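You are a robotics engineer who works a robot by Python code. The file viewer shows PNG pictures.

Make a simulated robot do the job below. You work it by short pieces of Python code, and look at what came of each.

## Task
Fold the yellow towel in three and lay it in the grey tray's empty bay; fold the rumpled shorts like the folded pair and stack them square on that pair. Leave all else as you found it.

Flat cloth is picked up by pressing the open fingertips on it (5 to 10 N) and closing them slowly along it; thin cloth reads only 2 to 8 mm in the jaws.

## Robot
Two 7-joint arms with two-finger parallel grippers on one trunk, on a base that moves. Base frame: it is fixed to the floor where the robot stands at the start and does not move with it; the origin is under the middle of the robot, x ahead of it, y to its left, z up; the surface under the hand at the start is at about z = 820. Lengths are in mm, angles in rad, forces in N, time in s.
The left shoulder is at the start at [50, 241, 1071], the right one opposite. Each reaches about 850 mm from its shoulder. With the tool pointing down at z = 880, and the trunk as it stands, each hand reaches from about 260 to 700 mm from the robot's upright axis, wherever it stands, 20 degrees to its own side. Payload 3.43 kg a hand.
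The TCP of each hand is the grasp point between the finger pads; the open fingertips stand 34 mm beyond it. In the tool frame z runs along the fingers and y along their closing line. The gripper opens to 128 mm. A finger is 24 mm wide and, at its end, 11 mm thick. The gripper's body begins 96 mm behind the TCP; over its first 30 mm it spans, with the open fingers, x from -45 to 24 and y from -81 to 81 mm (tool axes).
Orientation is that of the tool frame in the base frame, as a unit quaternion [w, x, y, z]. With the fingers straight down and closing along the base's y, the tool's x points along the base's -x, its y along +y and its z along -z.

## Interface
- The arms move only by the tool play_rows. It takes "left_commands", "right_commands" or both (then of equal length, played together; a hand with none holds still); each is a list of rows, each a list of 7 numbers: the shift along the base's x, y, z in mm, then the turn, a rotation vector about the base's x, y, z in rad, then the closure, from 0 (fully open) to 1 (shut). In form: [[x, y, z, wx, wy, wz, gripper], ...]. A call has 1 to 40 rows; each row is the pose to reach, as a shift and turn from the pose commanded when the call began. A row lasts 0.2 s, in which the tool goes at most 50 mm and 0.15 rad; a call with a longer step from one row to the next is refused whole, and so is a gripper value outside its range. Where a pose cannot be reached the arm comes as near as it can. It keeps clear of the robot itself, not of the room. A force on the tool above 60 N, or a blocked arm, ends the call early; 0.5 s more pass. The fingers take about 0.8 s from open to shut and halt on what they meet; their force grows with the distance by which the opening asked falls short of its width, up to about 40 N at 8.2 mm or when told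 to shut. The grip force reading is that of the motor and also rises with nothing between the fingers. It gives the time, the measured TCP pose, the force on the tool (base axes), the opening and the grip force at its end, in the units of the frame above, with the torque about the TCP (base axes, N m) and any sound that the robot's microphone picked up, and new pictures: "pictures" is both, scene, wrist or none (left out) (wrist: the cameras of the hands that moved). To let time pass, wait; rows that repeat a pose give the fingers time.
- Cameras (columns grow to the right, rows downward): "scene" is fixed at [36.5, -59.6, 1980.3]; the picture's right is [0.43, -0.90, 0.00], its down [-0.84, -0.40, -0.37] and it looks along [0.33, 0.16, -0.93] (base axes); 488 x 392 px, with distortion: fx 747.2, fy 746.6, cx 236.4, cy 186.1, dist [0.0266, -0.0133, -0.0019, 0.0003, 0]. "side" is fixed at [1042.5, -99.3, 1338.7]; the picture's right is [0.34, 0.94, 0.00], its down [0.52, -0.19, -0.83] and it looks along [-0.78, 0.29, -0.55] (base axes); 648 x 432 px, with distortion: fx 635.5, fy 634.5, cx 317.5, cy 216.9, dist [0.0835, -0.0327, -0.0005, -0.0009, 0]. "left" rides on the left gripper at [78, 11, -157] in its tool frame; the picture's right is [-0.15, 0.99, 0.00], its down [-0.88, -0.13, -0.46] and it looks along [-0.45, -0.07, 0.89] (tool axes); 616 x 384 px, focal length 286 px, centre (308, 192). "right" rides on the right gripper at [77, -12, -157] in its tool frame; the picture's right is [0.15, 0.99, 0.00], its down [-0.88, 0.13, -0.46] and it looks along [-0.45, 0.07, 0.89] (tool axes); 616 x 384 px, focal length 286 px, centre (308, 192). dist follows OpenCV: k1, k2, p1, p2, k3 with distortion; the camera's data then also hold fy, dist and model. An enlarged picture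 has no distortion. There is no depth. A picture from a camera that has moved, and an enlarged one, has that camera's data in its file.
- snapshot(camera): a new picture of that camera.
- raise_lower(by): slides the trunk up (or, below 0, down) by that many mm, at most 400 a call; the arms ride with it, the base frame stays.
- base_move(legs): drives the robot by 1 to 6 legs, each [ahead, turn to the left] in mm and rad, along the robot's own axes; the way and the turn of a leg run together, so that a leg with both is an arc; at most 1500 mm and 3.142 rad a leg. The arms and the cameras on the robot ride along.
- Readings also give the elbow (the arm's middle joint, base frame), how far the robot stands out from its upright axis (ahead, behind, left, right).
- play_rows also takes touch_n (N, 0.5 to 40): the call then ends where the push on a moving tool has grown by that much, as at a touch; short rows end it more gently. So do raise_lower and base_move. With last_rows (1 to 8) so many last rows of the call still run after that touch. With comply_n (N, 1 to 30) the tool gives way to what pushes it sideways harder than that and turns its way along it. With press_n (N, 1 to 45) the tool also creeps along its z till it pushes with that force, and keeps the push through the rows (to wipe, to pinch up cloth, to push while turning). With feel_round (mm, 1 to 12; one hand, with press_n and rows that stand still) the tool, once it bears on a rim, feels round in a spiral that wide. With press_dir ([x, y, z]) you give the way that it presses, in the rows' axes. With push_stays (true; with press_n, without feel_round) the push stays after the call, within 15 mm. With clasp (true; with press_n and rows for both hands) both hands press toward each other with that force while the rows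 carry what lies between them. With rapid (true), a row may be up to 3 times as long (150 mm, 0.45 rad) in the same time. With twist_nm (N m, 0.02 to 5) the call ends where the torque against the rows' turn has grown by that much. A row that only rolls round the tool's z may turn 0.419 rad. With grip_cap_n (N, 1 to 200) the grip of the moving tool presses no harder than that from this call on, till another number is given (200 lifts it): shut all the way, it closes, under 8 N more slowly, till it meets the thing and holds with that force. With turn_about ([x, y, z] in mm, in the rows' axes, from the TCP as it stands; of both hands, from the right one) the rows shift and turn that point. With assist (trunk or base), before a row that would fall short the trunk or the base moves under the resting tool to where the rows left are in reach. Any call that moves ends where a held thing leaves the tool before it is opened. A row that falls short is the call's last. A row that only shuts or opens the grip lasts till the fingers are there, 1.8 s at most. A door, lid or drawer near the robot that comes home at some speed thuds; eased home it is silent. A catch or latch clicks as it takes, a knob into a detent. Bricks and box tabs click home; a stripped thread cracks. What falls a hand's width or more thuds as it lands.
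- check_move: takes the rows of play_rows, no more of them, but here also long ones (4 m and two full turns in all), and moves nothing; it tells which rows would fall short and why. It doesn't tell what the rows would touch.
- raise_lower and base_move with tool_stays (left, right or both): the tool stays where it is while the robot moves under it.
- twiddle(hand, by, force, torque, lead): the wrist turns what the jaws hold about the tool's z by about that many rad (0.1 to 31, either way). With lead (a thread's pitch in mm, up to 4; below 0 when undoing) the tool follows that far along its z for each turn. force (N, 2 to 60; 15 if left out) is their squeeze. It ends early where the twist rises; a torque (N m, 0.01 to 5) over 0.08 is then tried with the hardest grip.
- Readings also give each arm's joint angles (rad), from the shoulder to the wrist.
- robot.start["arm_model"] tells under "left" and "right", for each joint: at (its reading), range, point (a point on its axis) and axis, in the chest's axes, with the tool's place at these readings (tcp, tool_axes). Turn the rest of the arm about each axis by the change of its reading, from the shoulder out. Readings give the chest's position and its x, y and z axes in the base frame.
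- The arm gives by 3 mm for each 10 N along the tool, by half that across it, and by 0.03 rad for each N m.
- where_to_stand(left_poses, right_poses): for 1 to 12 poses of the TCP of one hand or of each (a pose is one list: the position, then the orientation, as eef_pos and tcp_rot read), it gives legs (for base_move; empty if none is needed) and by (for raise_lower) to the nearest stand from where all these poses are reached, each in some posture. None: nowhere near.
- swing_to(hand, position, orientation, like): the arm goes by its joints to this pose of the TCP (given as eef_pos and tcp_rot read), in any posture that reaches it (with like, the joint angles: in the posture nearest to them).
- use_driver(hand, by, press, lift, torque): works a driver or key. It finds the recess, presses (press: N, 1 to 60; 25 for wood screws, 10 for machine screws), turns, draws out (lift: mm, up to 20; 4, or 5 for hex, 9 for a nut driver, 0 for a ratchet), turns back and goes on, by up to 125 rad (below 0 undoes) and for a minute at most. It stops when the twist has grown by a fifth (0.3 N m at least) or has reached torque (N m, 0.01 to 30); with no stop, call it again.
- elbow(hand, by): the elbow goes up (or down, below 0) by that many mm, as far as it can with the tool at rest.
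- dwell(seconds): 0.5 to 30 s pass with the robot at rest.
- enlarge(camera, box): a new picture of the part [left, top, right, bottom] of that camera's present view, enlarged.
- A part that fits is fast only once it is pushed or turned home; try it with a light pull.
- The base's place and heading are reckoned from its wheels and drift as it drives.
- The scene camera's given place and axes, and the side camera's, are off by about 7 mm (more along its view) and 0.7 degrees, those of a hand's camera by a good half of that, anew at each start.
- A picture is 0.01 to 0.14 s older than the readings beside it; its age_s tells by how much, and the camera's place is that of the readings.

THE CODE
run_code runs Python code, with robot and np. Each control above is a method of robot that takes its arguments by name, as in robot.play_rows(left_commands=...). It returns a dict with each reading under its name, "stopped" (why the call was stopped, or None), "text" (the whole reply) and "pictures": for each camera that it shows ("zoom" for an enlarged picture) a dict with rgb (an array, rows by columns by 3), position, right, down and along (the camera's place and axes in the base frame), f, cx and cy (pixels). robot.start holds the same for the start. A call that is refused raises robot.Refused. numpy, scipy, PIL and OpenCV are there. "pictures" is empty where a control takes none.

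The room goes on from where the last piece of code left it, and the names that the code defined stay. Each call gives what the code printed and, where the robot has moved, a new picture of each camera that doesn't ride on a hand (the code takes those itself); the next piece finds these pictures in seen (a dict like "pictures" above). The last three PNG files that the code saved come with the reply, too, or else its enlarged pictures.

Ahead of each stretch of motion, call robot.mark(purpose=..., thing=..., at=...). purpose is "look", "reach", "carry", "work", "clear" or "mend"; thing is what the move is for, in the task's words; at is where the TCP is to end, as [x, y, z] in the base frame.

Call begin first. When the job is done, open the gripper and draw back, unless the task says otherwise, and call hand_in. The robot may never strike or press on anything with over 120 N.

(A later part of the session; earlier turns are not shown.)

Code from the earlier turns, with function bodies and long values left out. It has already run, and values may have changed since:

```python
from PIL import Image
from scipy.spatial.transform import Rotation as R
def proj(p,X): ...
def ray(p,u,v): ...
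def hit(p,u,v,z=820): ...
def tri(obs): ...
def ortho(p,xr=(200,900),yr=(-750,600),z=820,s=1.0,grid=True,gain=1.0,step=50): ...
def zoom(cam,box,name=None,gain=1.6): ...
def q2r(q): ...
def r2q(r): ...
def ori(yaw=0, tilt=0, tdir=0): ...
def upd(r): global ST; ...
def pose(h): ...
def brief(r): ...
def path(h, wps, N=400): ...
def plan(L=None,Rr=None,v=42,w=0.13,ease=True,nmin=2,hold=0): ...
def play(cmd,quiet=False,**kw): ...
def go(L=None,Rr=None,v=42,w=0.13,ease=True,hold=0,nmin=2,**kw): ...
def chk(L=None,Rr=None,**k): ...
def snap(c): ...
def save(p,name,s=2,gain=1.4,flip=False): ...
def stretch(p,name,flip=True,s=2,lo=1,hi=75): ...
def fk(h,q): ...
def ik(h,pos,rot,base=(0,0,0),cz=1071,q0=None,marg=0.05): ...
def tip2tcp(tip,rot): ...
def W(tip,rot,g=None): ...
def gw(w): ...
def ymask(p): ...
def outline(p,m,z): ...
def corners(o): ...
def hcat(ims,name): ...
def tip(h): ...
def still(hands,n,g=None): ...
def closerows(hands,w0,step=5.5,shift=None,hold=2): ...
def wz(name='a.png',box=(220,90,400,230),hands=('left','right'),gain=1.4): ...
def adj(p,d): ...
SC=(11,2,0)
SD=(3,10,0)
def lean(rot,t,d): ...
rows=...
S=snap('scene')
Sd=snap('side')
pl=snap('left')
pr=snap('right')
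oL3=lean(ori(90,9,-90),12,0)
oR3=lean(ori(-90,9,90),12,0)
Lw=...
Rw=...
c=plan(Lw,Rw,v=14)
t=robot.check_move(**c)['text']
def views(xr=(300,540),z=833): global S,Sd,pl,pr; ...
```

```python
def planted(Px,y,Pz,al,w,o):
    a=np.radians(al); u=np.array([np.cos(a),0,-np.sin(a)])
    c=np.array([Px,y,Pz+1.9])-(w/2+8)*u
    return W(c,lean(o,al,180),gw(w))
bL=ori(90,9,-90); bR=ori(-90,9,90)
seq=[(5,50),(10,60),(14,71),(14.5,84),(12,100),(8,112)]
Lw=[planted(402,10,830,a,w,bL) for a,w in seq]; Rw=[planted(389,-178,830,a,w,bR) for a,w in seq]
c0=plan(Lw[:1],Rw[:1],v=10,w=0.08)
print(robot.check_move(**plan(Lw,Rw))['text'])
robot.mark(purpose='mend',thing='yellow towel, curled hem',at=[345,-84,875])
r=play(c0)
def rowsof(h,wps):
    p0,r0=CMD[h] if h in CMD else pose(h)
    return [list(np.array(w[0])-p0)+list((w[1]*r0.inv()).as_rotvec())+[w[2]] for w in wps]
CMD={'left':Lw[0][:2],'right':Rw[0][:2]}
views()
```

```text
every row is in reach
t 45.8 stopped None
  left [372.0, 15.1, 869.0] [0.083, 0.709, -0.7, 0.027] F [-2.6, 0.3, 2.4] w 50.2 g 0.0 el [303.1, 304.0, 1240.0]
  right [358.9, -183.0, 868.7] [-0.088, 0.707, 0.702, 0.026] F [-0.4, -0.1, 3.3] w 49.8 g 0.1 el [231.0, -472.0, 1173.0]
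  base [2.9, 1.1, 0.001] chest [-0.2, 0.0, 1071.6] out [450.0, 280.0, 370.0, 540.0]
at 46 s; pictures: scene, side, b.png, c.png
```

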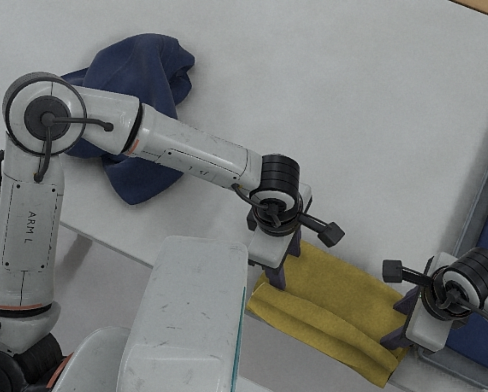

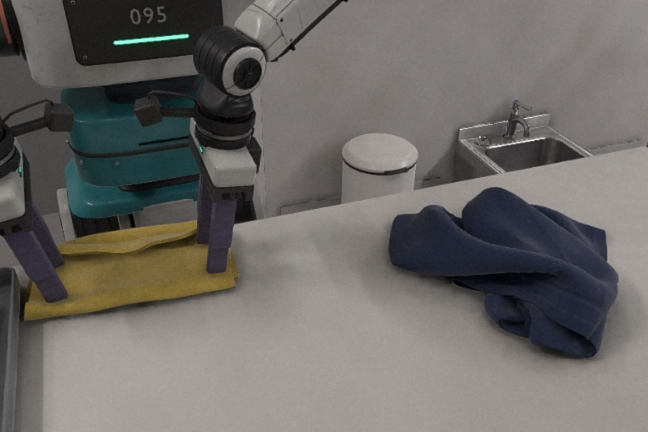

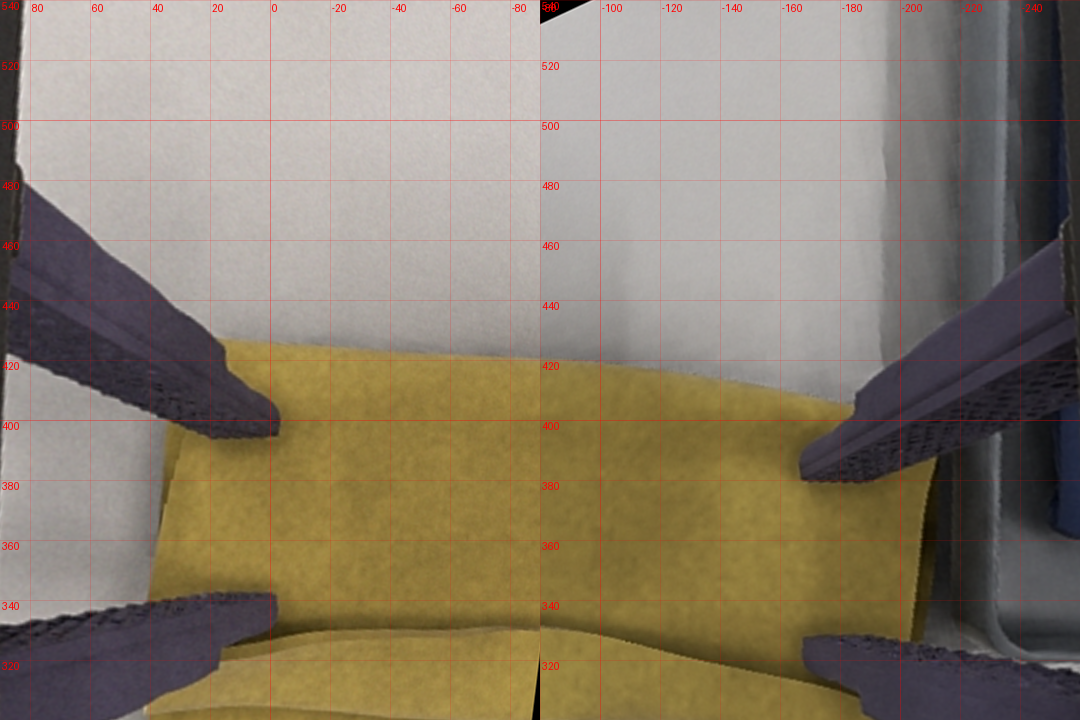

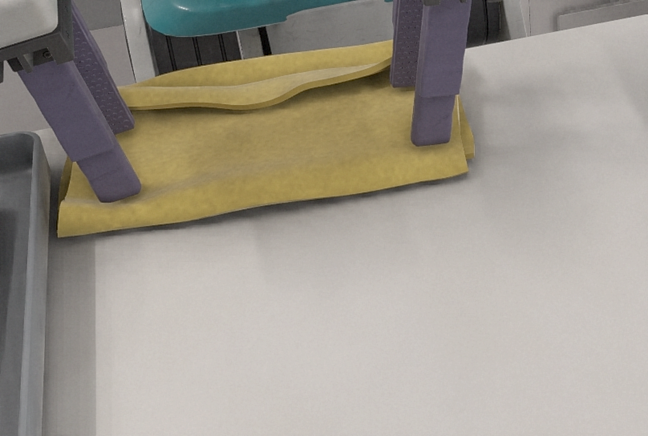

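```python
al=np.interp(np.linspace(0,5,11),range(6),[s[0] for s in seq])[1:]; ww=np.interp(np.linspace(0,5,11),range(6),[s[1] for s in seq])[1:]
Lw=[planted(402+1.5*i,10,829.5,a,w,bL) for i,(a,w) in enumerate(zip(al,ww))]; Rw=[planted(389+1.5*i,-178,829.5,a,w,bR) for i,(a,w) in enumerate(zip(al,ww))]
c={'left_commands':rowsof('left',Lw),'right_commands':rowsof('right',Rw)}
robot.mark(purpose='mend',thing='yellow towel, curled hem',at=[350,-84,875])
r=play(c)
views(xr=(230,470))
```

```text
t 48.2 stopped None
  left [357.3, 15.4, 874.0] [0.102, 0.708, -0.699, 0.01] F [-1.3, -0.8, 2.9] w 111.7 g 0.5 el [304.0, 309.0, 1237.0]
  right [343.7, -182.7, 873.7] [-0.101, 0.706, 0.701, 0.01] F [0.0, -0.5, 2.2] w 112.1 g 0.2 el [229.0, -474.0, 1172.0]
  base [2.9, 1.1, 0.001] chest [-0.3, 0.0, 1071.5] out [440.0, 280.0, 370.0, 540.0]
at 48 s; pictures: scene, side, b.png, c.png
```

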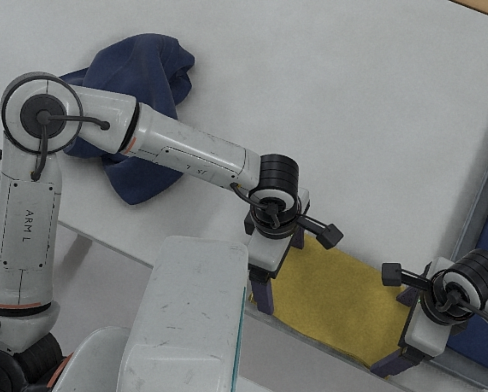

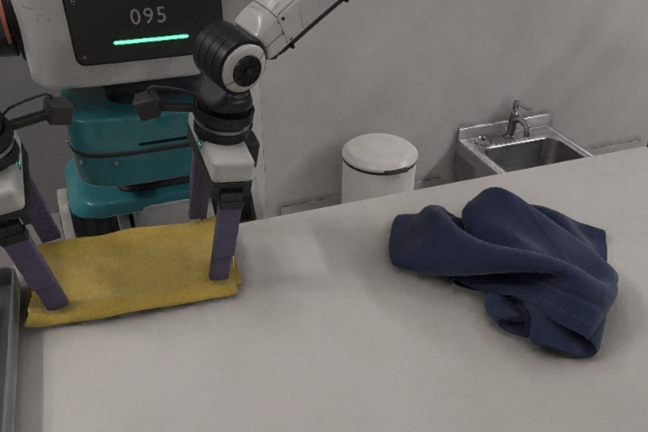

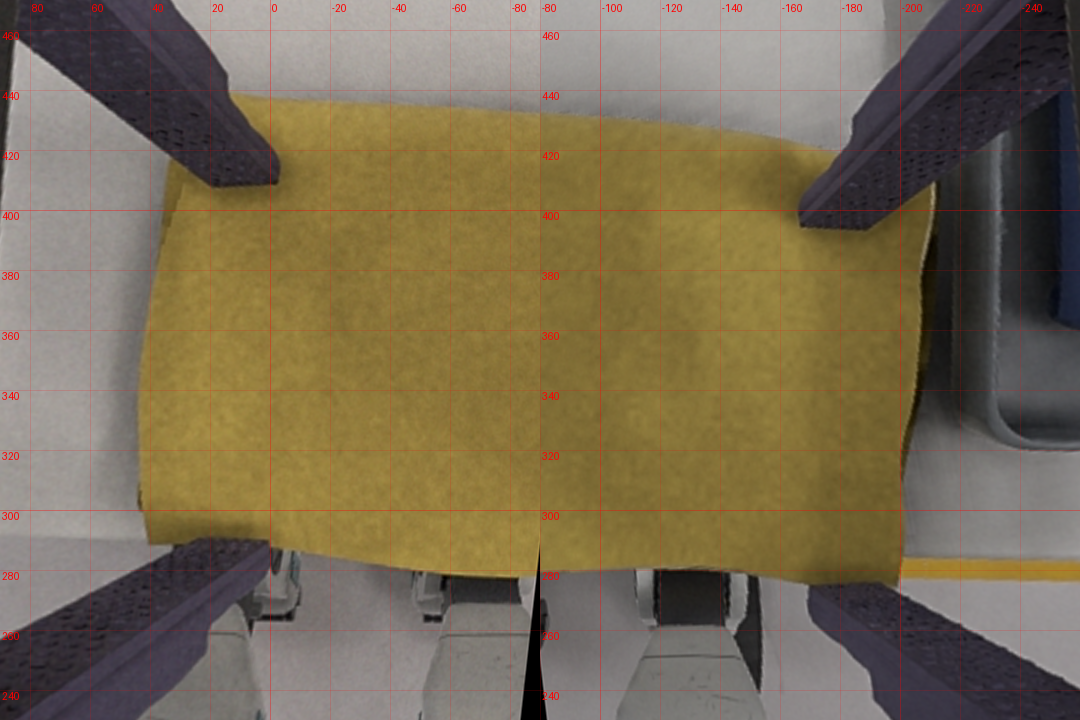

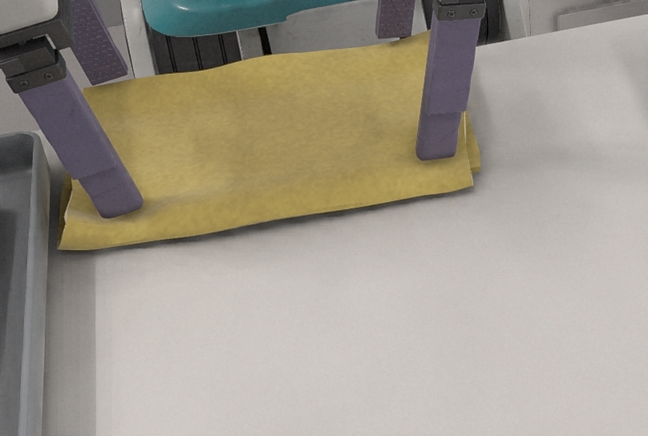

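```python
robot.mark(purpose='mend',thing='yellow towel, back from the table edge',at=[425,-78,875])
Lw=[planted(478,16,829,8,112,bL)]; Rw=[planted(476,-172,829,8,112,bR)]
r=go(Lw,Rw,v=14,quiet=True)
robot.mark(purpose='reach',thing='yellow towel, near edge of the packet',at=[385,-78,885])
Lw=[planted(474,16,846,6,104,bL),W((392,16,852),bL,gw(52))]; Rw=[planted(472,-172,846,6,104,bR),W((390,-172,852),bR,gw(52))]
r=go(Lw,Rw,v=14)
views(xr=(290,530))
```

```text
t 51.5 stopped None
  left [392.5, 21.0, 884.7] [-0.054, -0.705, 0.705, -0.054] F [0.9, -0.1, 1.1] w 52.4 g 0.1 el [295.0, 310.0, 1249.0]
  right [390.6, -178.2, 884.6] [-0.055, 0.705, 0.705, 0.055] F [0.9, 0.2, 0.0] w 51.7 g 0.1 el [235.0, -464.0, 1183.0]
  base [2.9, 1.1, 0.001] chest [-0.1, -0.0, 1070.8] out [460.0, 280.0, 370.0, 530.0]
at 52 s; pictures: scene, side, b.png, c.png
```

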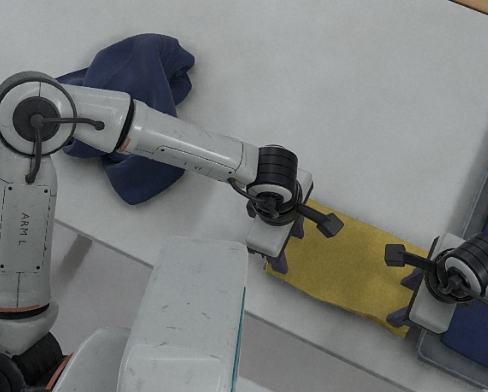

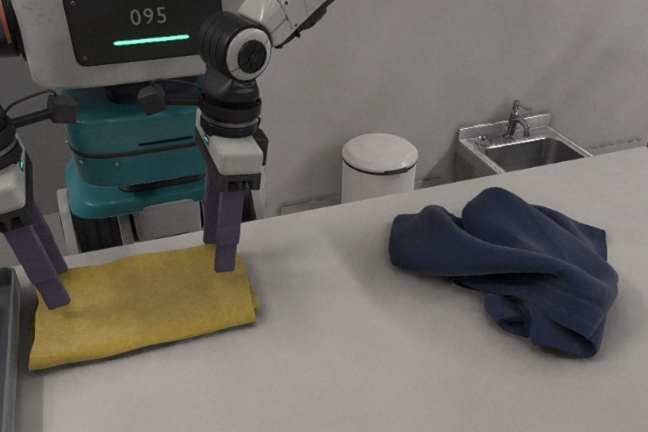

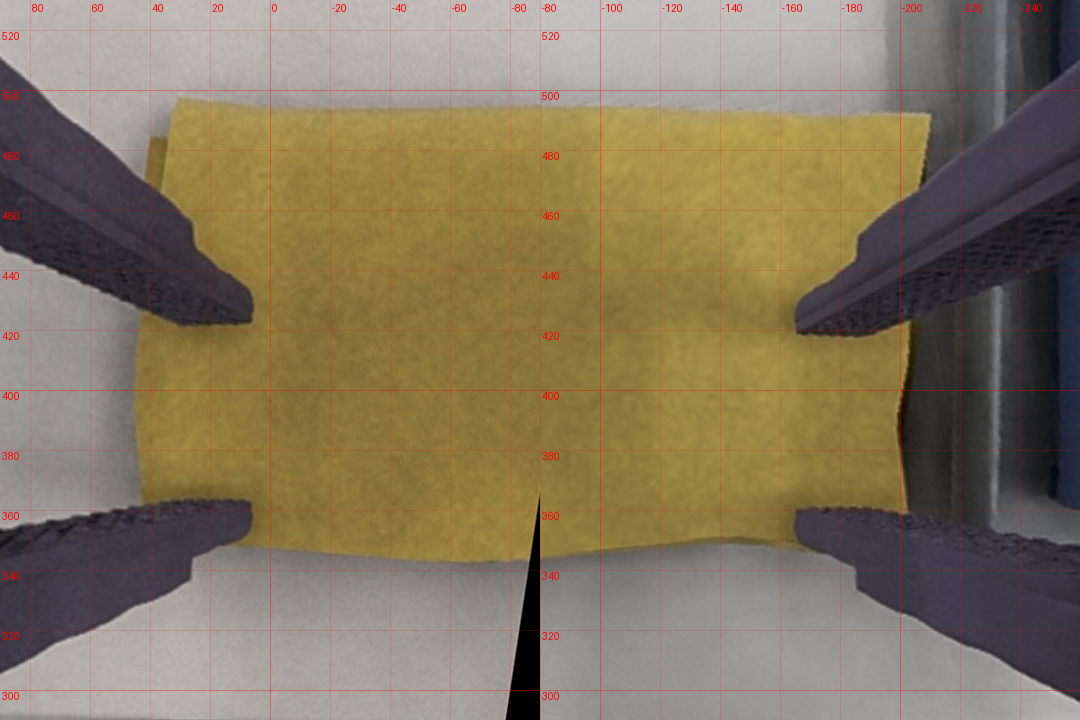

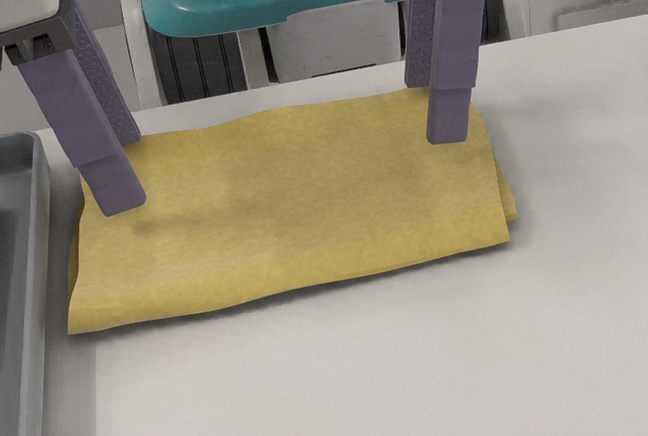

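```python
robot.mark(purpose='reach',thing='yellow towel, near edge of the packet',at=[388,-78,864])
r=go(L=[W((389,15,834),bL)],Rr=[W((387,-172,834),bR)],quiet=True)
r=play(still(['left','right'],4),press_n=9,press_dir=[0,0,-1])
print(tip('left'),tip('right'))
robot.mark(purpose='work',thing='yellow towel, pinch the packet',at=[388,-78,864])
r=play(closerows(['left','right'],52,step=8,hold=1),press_n=9,press_dir=[0,0,-1])
robot.mark(purpose='carry',thing='folded yellow towel',at=[388,-78,905])
r=go(L=[W((389,15,872),bL,1)],Rr=[W((387,-172,872),bR,1)],v=15)
S=snap('scene');Sd=snap('side')
wz('b.png',(140,0,480,230),gain=1.2)
zoom('side',[0,200,320,420],'c.png',1.3)
```

```text
t 53.3 stopped None
  left [389.5, 19.9, 865.9] [0.055, 0.706, -0.704, 0.054] F [-1.6, 0.3, 6.2] w 52.4 g 0.0 el [301.0, 305.0, 1242.0]
  right [386.8, -177.0, 865.3] [-0.055, 0.705, 0.705, 0.055] F [-0.2, -0.7, 7.0] w 51.3 g 0.0 el [239.0, -464.0, 1176.0]
  base [2.9, 1.1, 0.001] chest [-0.5, 0.1, 1070.9] out [460.0, 280.0, 370.0, 530.0]
[389.45947172  14.67443542 832.30399083] [ 386.8        -171.72712729  831.71135886]
t 56.9 stopped None
  left [388.7, 19.8, 866.5] [-0.054, -0.704, 0.705, -0.059] F [0.2, 0.1, 8.2] w 12.9 g 39.2 el [300.0, 307.0, 1243.0]
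  right [386.6, -176.4, 864.0] [-0.056, 0.705, 0.705, 0.057] F [-0.4, 1.8, 8.3] w 12.2 g 39.6 el [239.0, -464.0, 1175.0]
  base [2.9, 1.1, 0.001] chest [-0.7, 0.2, 1070.8] out [450.0, 280.0, 370.0, 530.0]
t 58.4 stopped None
  left [389.5, 20.7, 902.9] [-0.057, -0.705, 0.705, -0.054] F [-0.7, -3.1, -1.8] w 12.5 g 38.3 el [291.0, 316.0, 1252.0]
  right [387.6, -177.8, 901.1] [-0.057, 0.705, 0.704, 0.055] F [0.6, 0.9, -0.6] w 11.8 g 39.3 el [231.0, -466.0, 1185.0]
  base [2.9, 1.1, 0.001] chest [0.1, 0.0, 1070.8] out [460.0, 280.0, 380.0, 540.0]
at 58 s; pictures: scene, side, b.png, c.png
```

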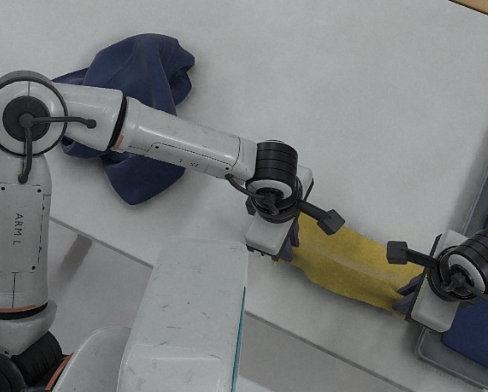

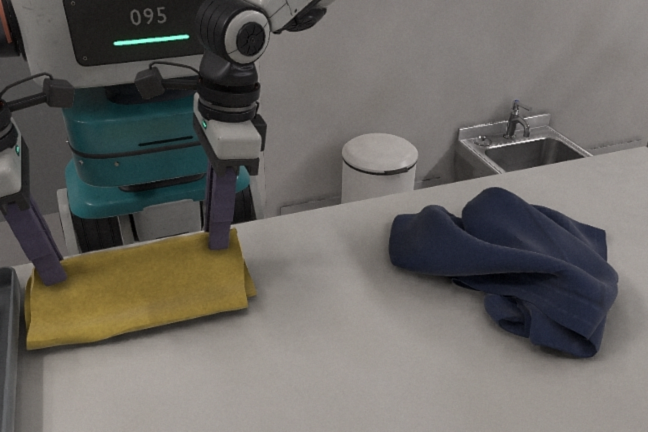

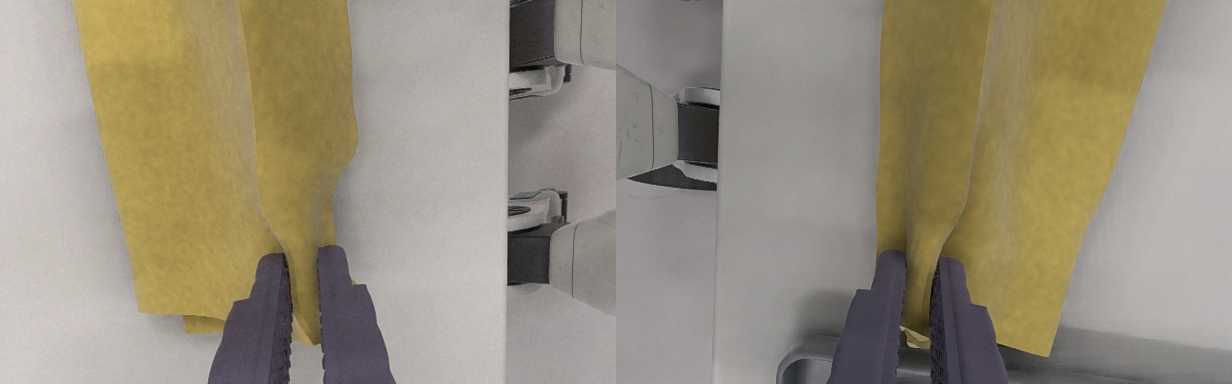

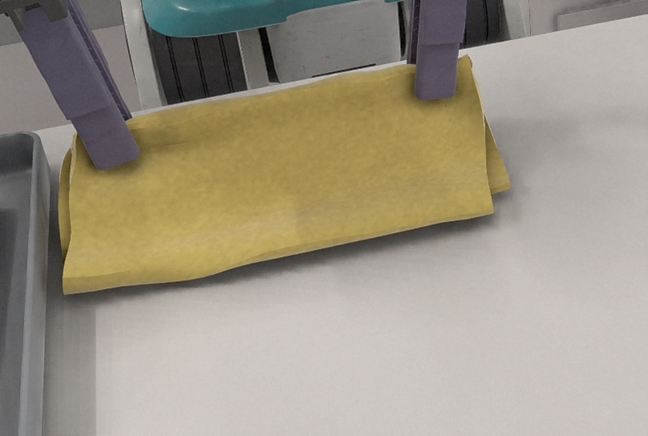

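```python
robot.mark(purpose='carry',thing='folded yellow towel',at=[490,-78,1020])
r=go(L=[W((400,14.5,935),lean(bL,5,0),1),W((500,14.5,990),lean(bL,20,0),1)],Rr=[W((398,-171.5,935),lean(bR,5,0),1),W((498,-171.5,990),lean(bR,20,0),1)],v=25)
zoom('side',[0,100,400,400],'a.png',1.3)
robot.mark(purpose='carry',thing='folded yellow towel',at=[560,-360,1020])
r=upd(robot.base_move(legs=[[0,-1.45],[150,0],[95,1.31]])); brief(r); print(r['text'][:300])
pl=snap('left');pr=snap('right')
hcat([Image.fromarray(pl['rgb']),Image.fromarray(pr['rgb'])],'b.png')
hcat([ortho(pl,xr=(250,950),yr=(-650,-150),z=824,s=1.3),ortho(pr,xr=(250,950),yr=(-650,-150),z=824,s=1.3)],'c.png')
```

```text
t 60.7 stopped None
  left [488.1, 19.8, 1020.8] [0.064, -0.686, 0.704, -0.175] F [-0.5, 0.1, -0.5] w 11.8 g 35.6 el [257.0, 311.0, 1291.0]
  right [486.0, -177.0, 1021.4] [0.067, 0.687, 0.703, 0.173] F [1.1, 2.0, 0.2] w 11.4 g 36.8 el [222.0, -449.0, 1224.0]
  base [2.9, 1.1, 0.001] chest [0.1, 0.0, 1070.7] out [520.0, 280.0, 380.0, 520.0]
t 69.6 stopped None
  left [550.7, -280.1, 1021.1] [0.051, -0.62, 0.762, -0.18] F [-1.9, 0.8, 0.4] w 9.9 g 26.9 el [375.0, 47.0, 1291.0]
  right [513.9, -473.0, 1021.2] [0.084, 0.745, 0.64, 0.17] F [0.5, 1.8, -0.5] w 9.9 g 31.0 el [206.0, -695.0, 1223.0]
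  base [66.9, -208.6, -0.176] chest [66.9, -213.2, 1070.7] out [520.0, 280.0, 380.0, 520.0]
time_s: 69.6
left_eef_pos: [550.7, -280.1, 1021.1]
left_tcp_rot: [0.051, -0.62, 0.762, -0.18]
left_ft_force: [-1.9, 0.8, 0.4]
left_wrist_torque: [-0.11, -0.22, -0.05]
left_grip_width: 9.9
left_grasp_force: 26.9
left_joint angles: [2.419, 0.281, -2.084, 1.674, -1.023, 1.061, -0.426]
left_elbow: [375.
at 70 s; pictures: scene, side, a.png, b.png, c.png
```

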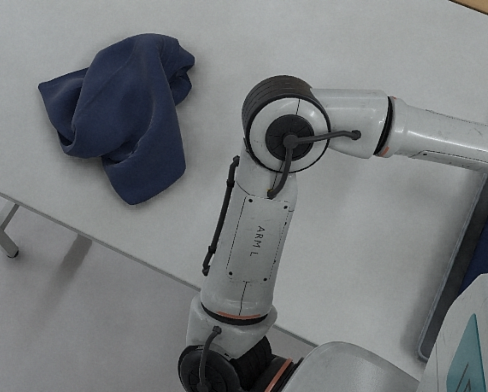

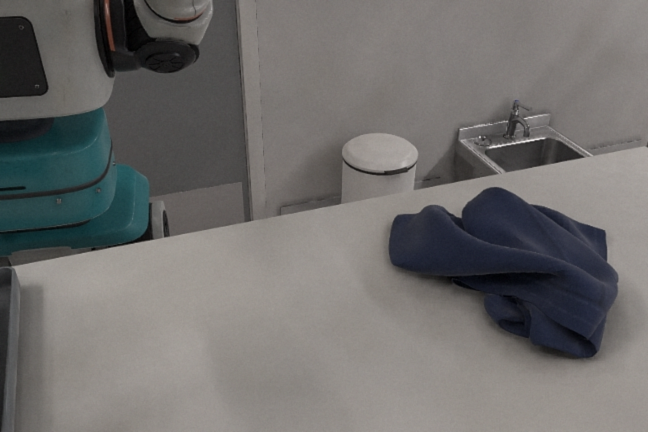

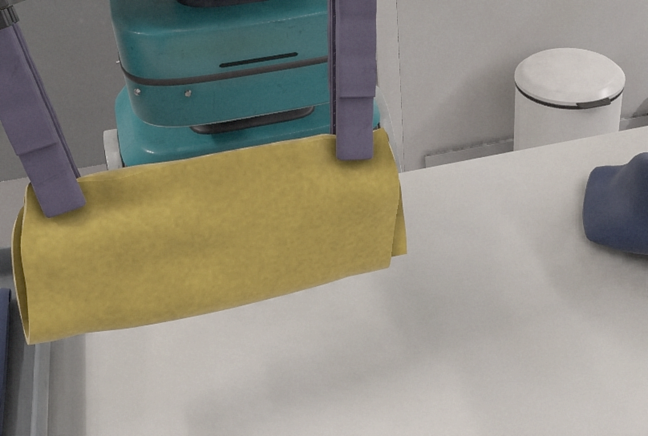

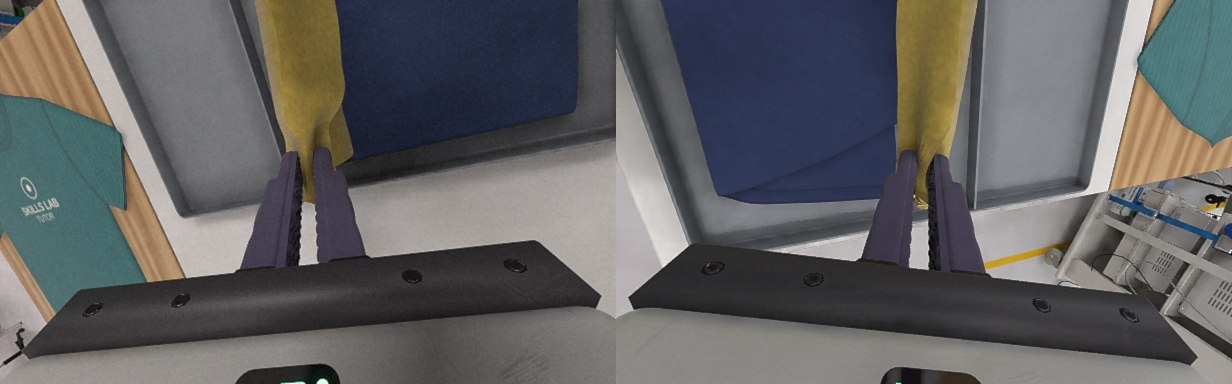

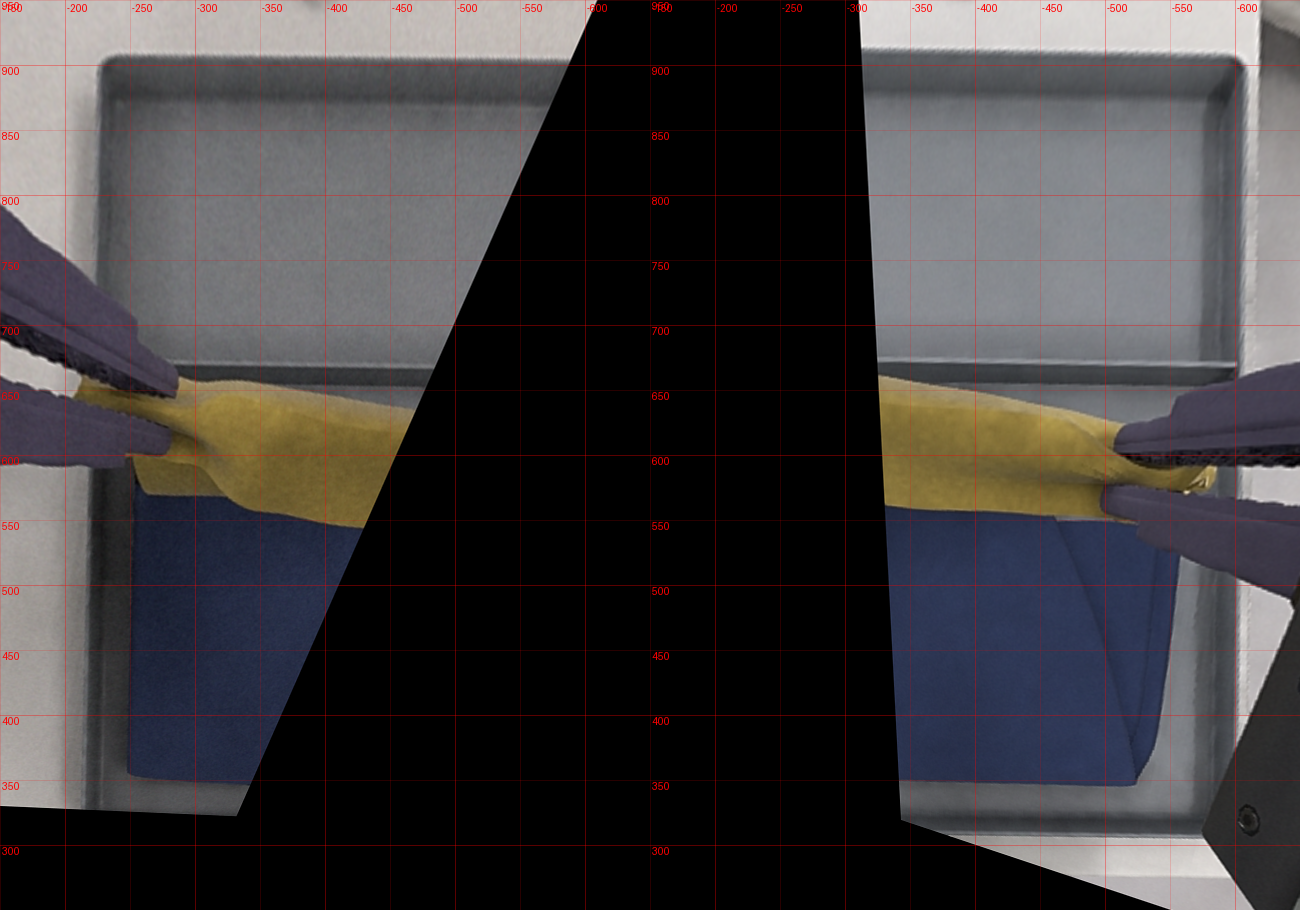

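```python
M_l,M_r=pl,pr
y1=R.from_euler('z',-1,degrees=True)
cL=y1*ori(90,12,-90); cR=y1*ori(-90,9,90)
Lw=[W((730,-304,985),lean(cL,32,0),1),W((822,-312,935),lean(cL,40,0),1),W((822,-312,903),lean(cL,39,0),1),W((793,-312,868),lean(cL,31,0),1),W((757,-312,842),lean(cL,24,0),1)]
Rw=[W((715,-491,985),lean(cR,32,0),1),W((819,-498,935),lean(cR,40,0),1),W((819,-498,903),lean(cR,39,0),1),W((790,-498,868),lean(cR,31,0),1),W((754,-498,842),lean(cR,24,0),1)]
c=plan(Lw,Rw,v=25); t=robot.check_move(**c)['text']; print(len(c['left_commands']),t)
if 'every row is in reach' in t:
    robot.mark(purpose='carry',thing='folded yellow towel into the empty bay',at=[742,-405,873])
    r=play(c)
    pl=snap('left');pr=snap('right')
    hcat([Image.fromarray(pl['rgb']),Image.fromarray(pr['rgb'])],'b.png')
    hcat([ortho(pl,xr=(600,950),yr=(-450,-200),z=832,s=2.4),ortho(pr,xr=(600,950),yr=(-620,-370),z=832,s=2.4)],'c.png')
```

```text
18 every row is in reach
t 74.0 stopped None
  left [744.0, -305.0, 874.4] [0.076, -0.666, 0.709, -0.219] F [-0.7, -0.4, 4.0] w 8.4 g 37.6 el [456.0, -35.0, 1148.0]
  right [740.3, -503.1, 874.1] [0.095, 0.683, 0.694, 0.206] F [2.8, 1.2, 3.8] w 9.1 g 28.0 el [349.0, -598.0, 1111.0]
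  base [67.0, -208.6, -0.176] chest [66.6, -213.0, 1071.7] out [740.0, 280.0, 320.0, 400.0]
at 74 s; pictures: scene, side, b.png, c.png
```

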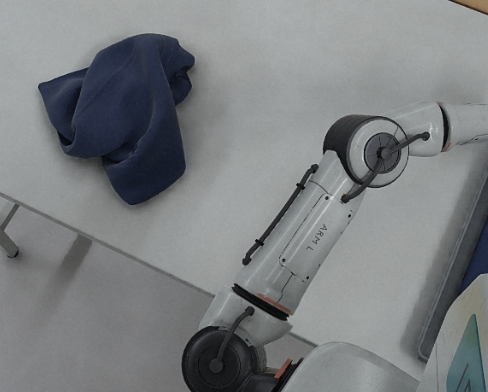

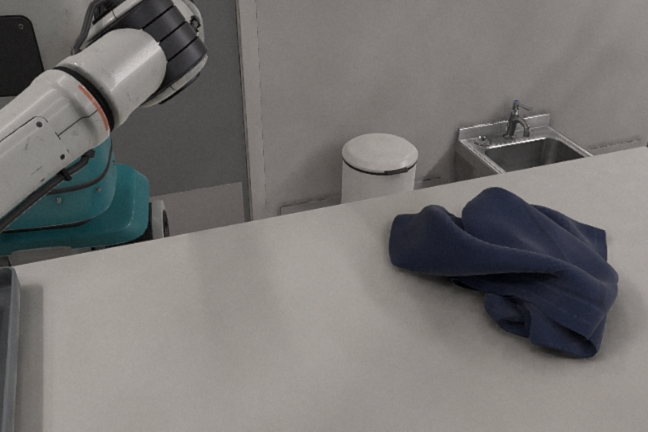

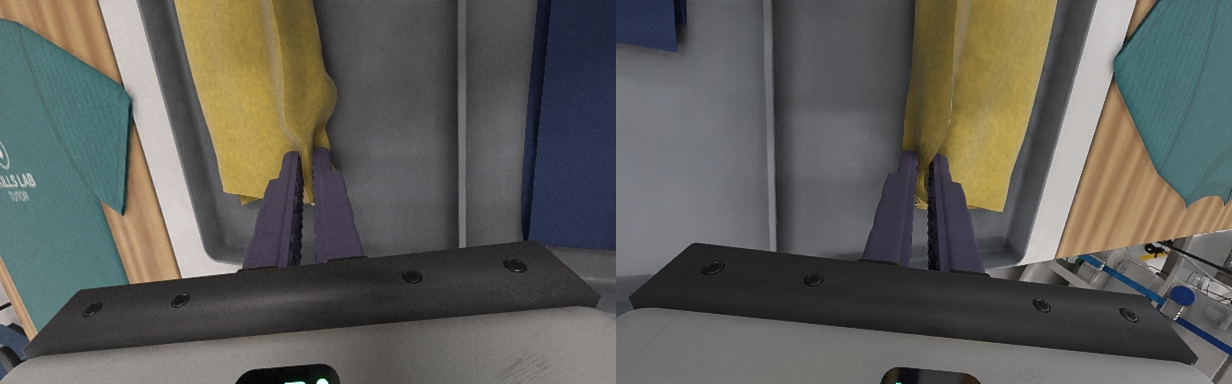

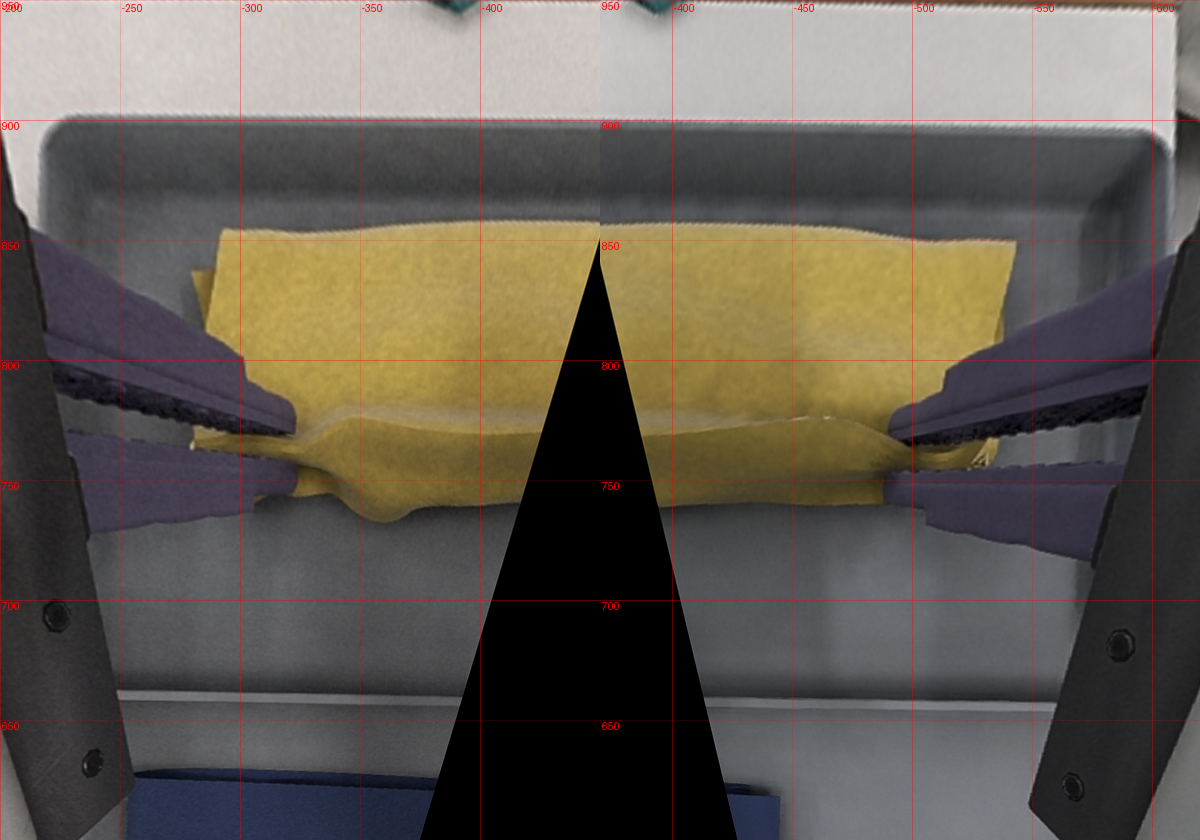

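```python
robot.mark(purpose='clear',thing='folded yellow towel',at=[705,-405,940])
rows=[]
for w in [16,23,30,37,44,50]:
    d=(w-9)/2; rows.append([-d*np.cos(np.radians(24))-0.15*d,0,d*np.sin(np.radians(24))-0.5,0,0,0,gw(w)])
l=rows[-1]
rows+= [l,[l[0]-2,0,l[2]+10,0,0,0,gw(54)],[l[0]-8,0,l[2]+32,0,0,0,gw(54)],[l[0]-14,0,l[2]+55,0,0,0,gw(54)]]
r=play({'left_commands':rows,'right_commands':rows})
pl=snap('left');pr=snap('right')
hcat([Image.fromarray(pl['rgb']),Image.fromarray(pr['rgb'])],'b.png')
hcat([ortho(pl,xr=(600,950),yr=(-450,-200),z=835,s=2.4),ortho(pr,xr=(600,950),yr=(-620,-370),z=835,s=2.4)],'c.png')
```

```text
t 76.5 stopped None
  left [707.5, -304.5, 934.7] [0.073, -0.667, 0.709, -0.217] F [0.4, 2.0, -0.3] w 54.3 g 0.0 el [440.0, -15.0, 1198.0]
  right [704.0, -503.5, 935.0] [0.092, 0.685, 0.694, 0.204] F [0.8, 1.0, -0.2] w 54.3 g 0.2 el [321.0, -630.0, 1150.0]
  base [67.0, -208.6, -0.176] chest [67.0, -213.1, 1070.6] out [730.0, 280.0, 330.0, 440.0]
at 76 s; pictures: scene, side, b.png, c.png
```

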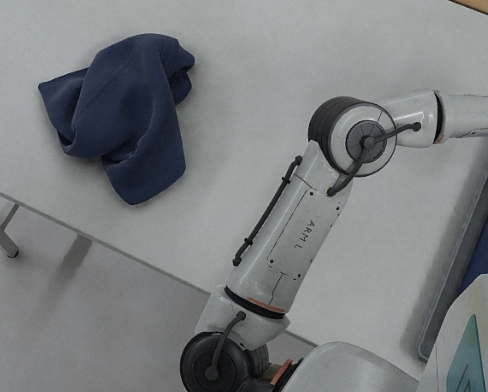

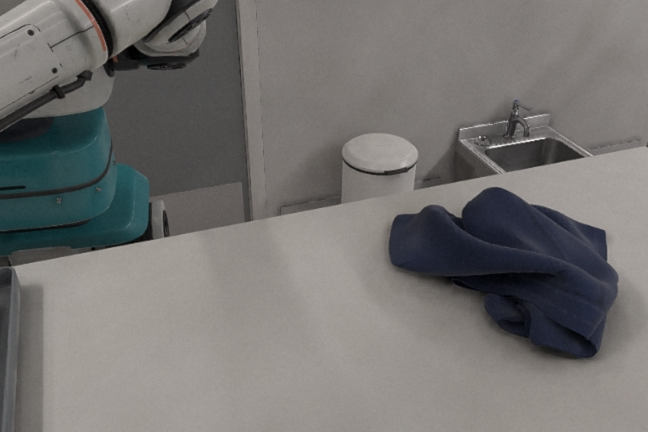

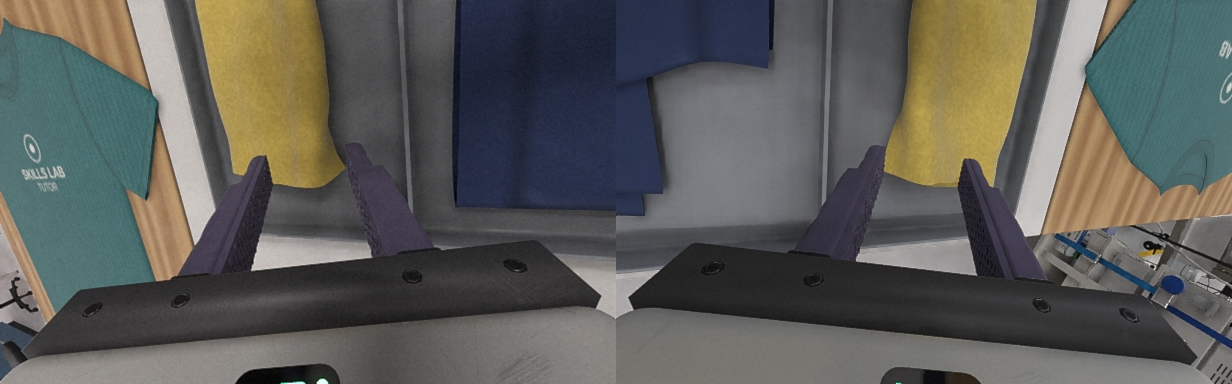

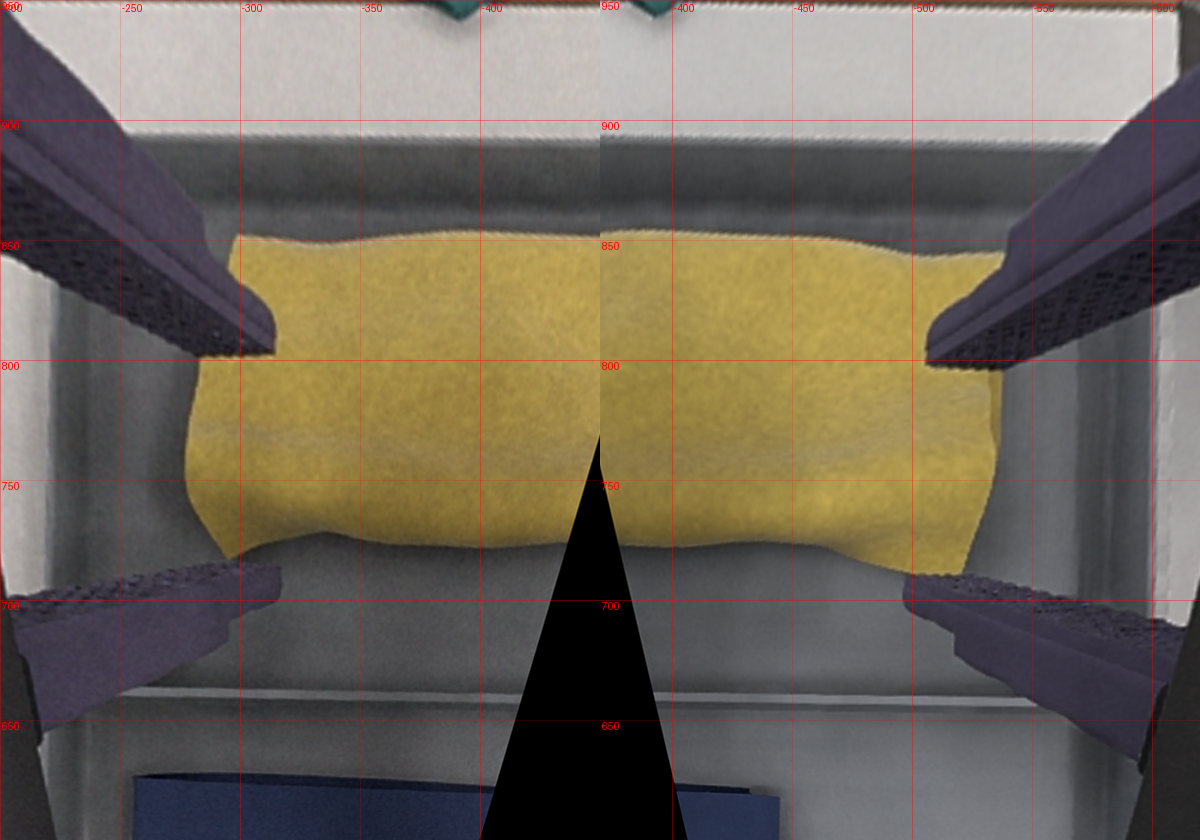

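```python
a=zoom('left',[180,0,400,210]); b=zoom('right',[240,0,460,210])
def enh(p,rot=0,s=1.6):
    im=p['rgb'].astype(np.float32); g=im.mean(-1)
    lo,hi=np.percentile(g,3),np.percentile(g,99)
    im=np.clip((im-lo*0.8)/(hi*1.25-lo*0.8),0,1)*255
    I=Image.fromarray(im.astype(np.uint8)); I=I.resize((int(I.width*s),int(I.height*s)),Image.LANCZOS)
    return I.rotate(rot,expand=True)
enh(a,0,2).save('a.png'); enh(b,0,2).save('b.png')
print(pl['position'],pr['position'])
```

```text
[ 627.3 -346.1 1084.7] [ 626.3 -451.4 1084.2]
at 76 s; pictures: a.png, b.png
```

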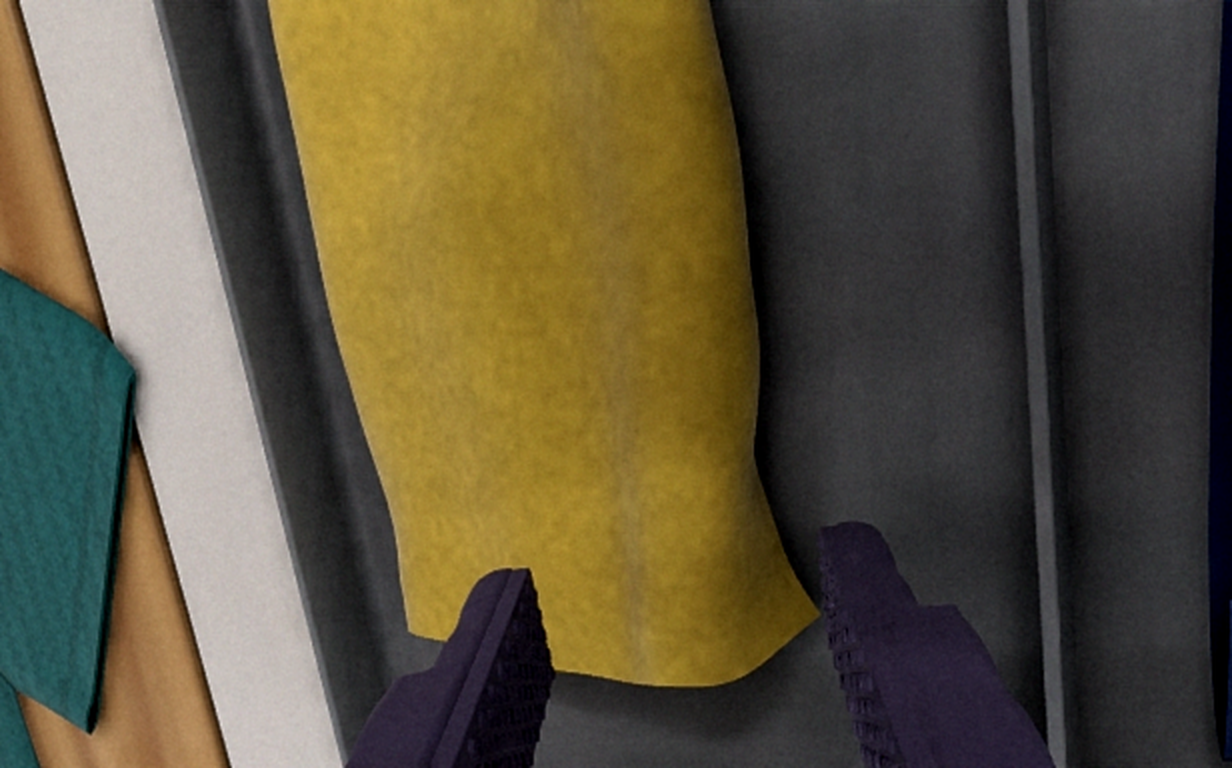

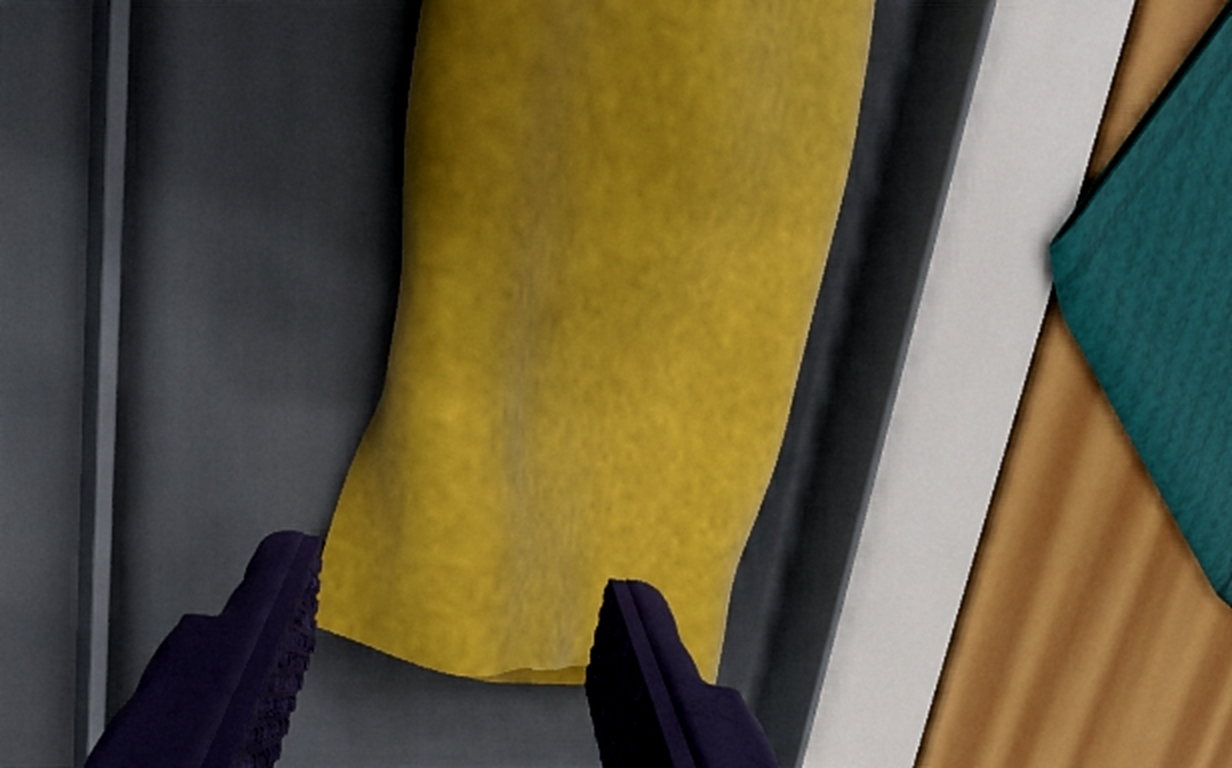

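```python
dL=lean(y1*ori(90,14,-90),20,0); dR=lean(y1*ori(-90,11,90),20,0)
Lw=[W((764,-320,882),dL,gw(22)),W((760,-320,864),dL,gw(22)),W((744,-320,845),dL,gw(22)),W((738,-320,844.5),dL,gw(22))]
Rw=[W((762,-488,882),dR,gw(22)),W((758,-488,864),dR,gw(22)),W((742,-488,844.5),dR,gw(22)),W((736,-488,844),dR,gw(22))]
c=plan(Lw,Rw,v=10); t=robot.check_move(**c)['text']; print(len(c['left_commands']),t)
if 'every row is in reach' in t:
    robot.mark(purpose='work',thing='folded yellow towel, smooth it flat',at=[726,-404,876])
    r=play(c)
    robot.mark(purpose='clear',thing='folded yellow towel',at=[690,-404,960])
    r=go([W((736,-320,862),dL),W((700,-310,935),dL,gw(50))],[W((734,-488,862),dR),W((698,-498,935),dR,gw(50))],v=30)
    pl=snap('left');pr=snap('right')
    hcat([ortho(pl,xr=(600,950),yr=(-450,-200),z=837,s=2.4),ortho(pr,xr=(600,950),yr=(-620,-370),z=837,s=2.4)],'c.png')
    a=zoom('left',[140,0,360,210]); b=zoom('right',[270,0,490,210]); hcat([enh(a,0,1),enh(b,0,1)],'b.png')
```

```text
12 every row is in reach
t 79.6 stopped None
  left [727.3, -312.5, 876.3] [0.041, -0.671, 0.711, -0.205] F [0.1, 2.0, 2.0] w 22.0 g 0.0 el [456.0, -33.0, 1147.0]
  right [725.2, -494.1, 876.0] [0.056, 0.686, 0.7, 0.19] F [1.3, 1.0, 1.6] w 22.0 g 0.0 el [350.0, -595.0, 1109.0]
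  base [67.0, -208.6, -0.176] chest [66.9, -213.0, 1070.7] out [730.0, 280.0, 320.0, 390.0]
t 81.1 stopped None
  left [688.8, -300.8, 965.9] [0.035, -0.669, 0.714, -0.205] F [-1.7, 0.1, 1.5] w 50.2 g 0.0 el [438.0, 1.0, 1206.0]
  right [686.0, -504.8, 966.2] [0.051, 0.688, 0.699, 0.19] F [1.1, 0.4, 0.3] w 50.2 g 0.0 el [318.0, -628.0, 1163.0]
  base [67.0, -208.6, -0.176] chest [67.1, -213.1, 1070.4] out [710.0, 280.0, 350.0, 430.0]
at 81 s; pictures: scene, side, c.png, b.png
```

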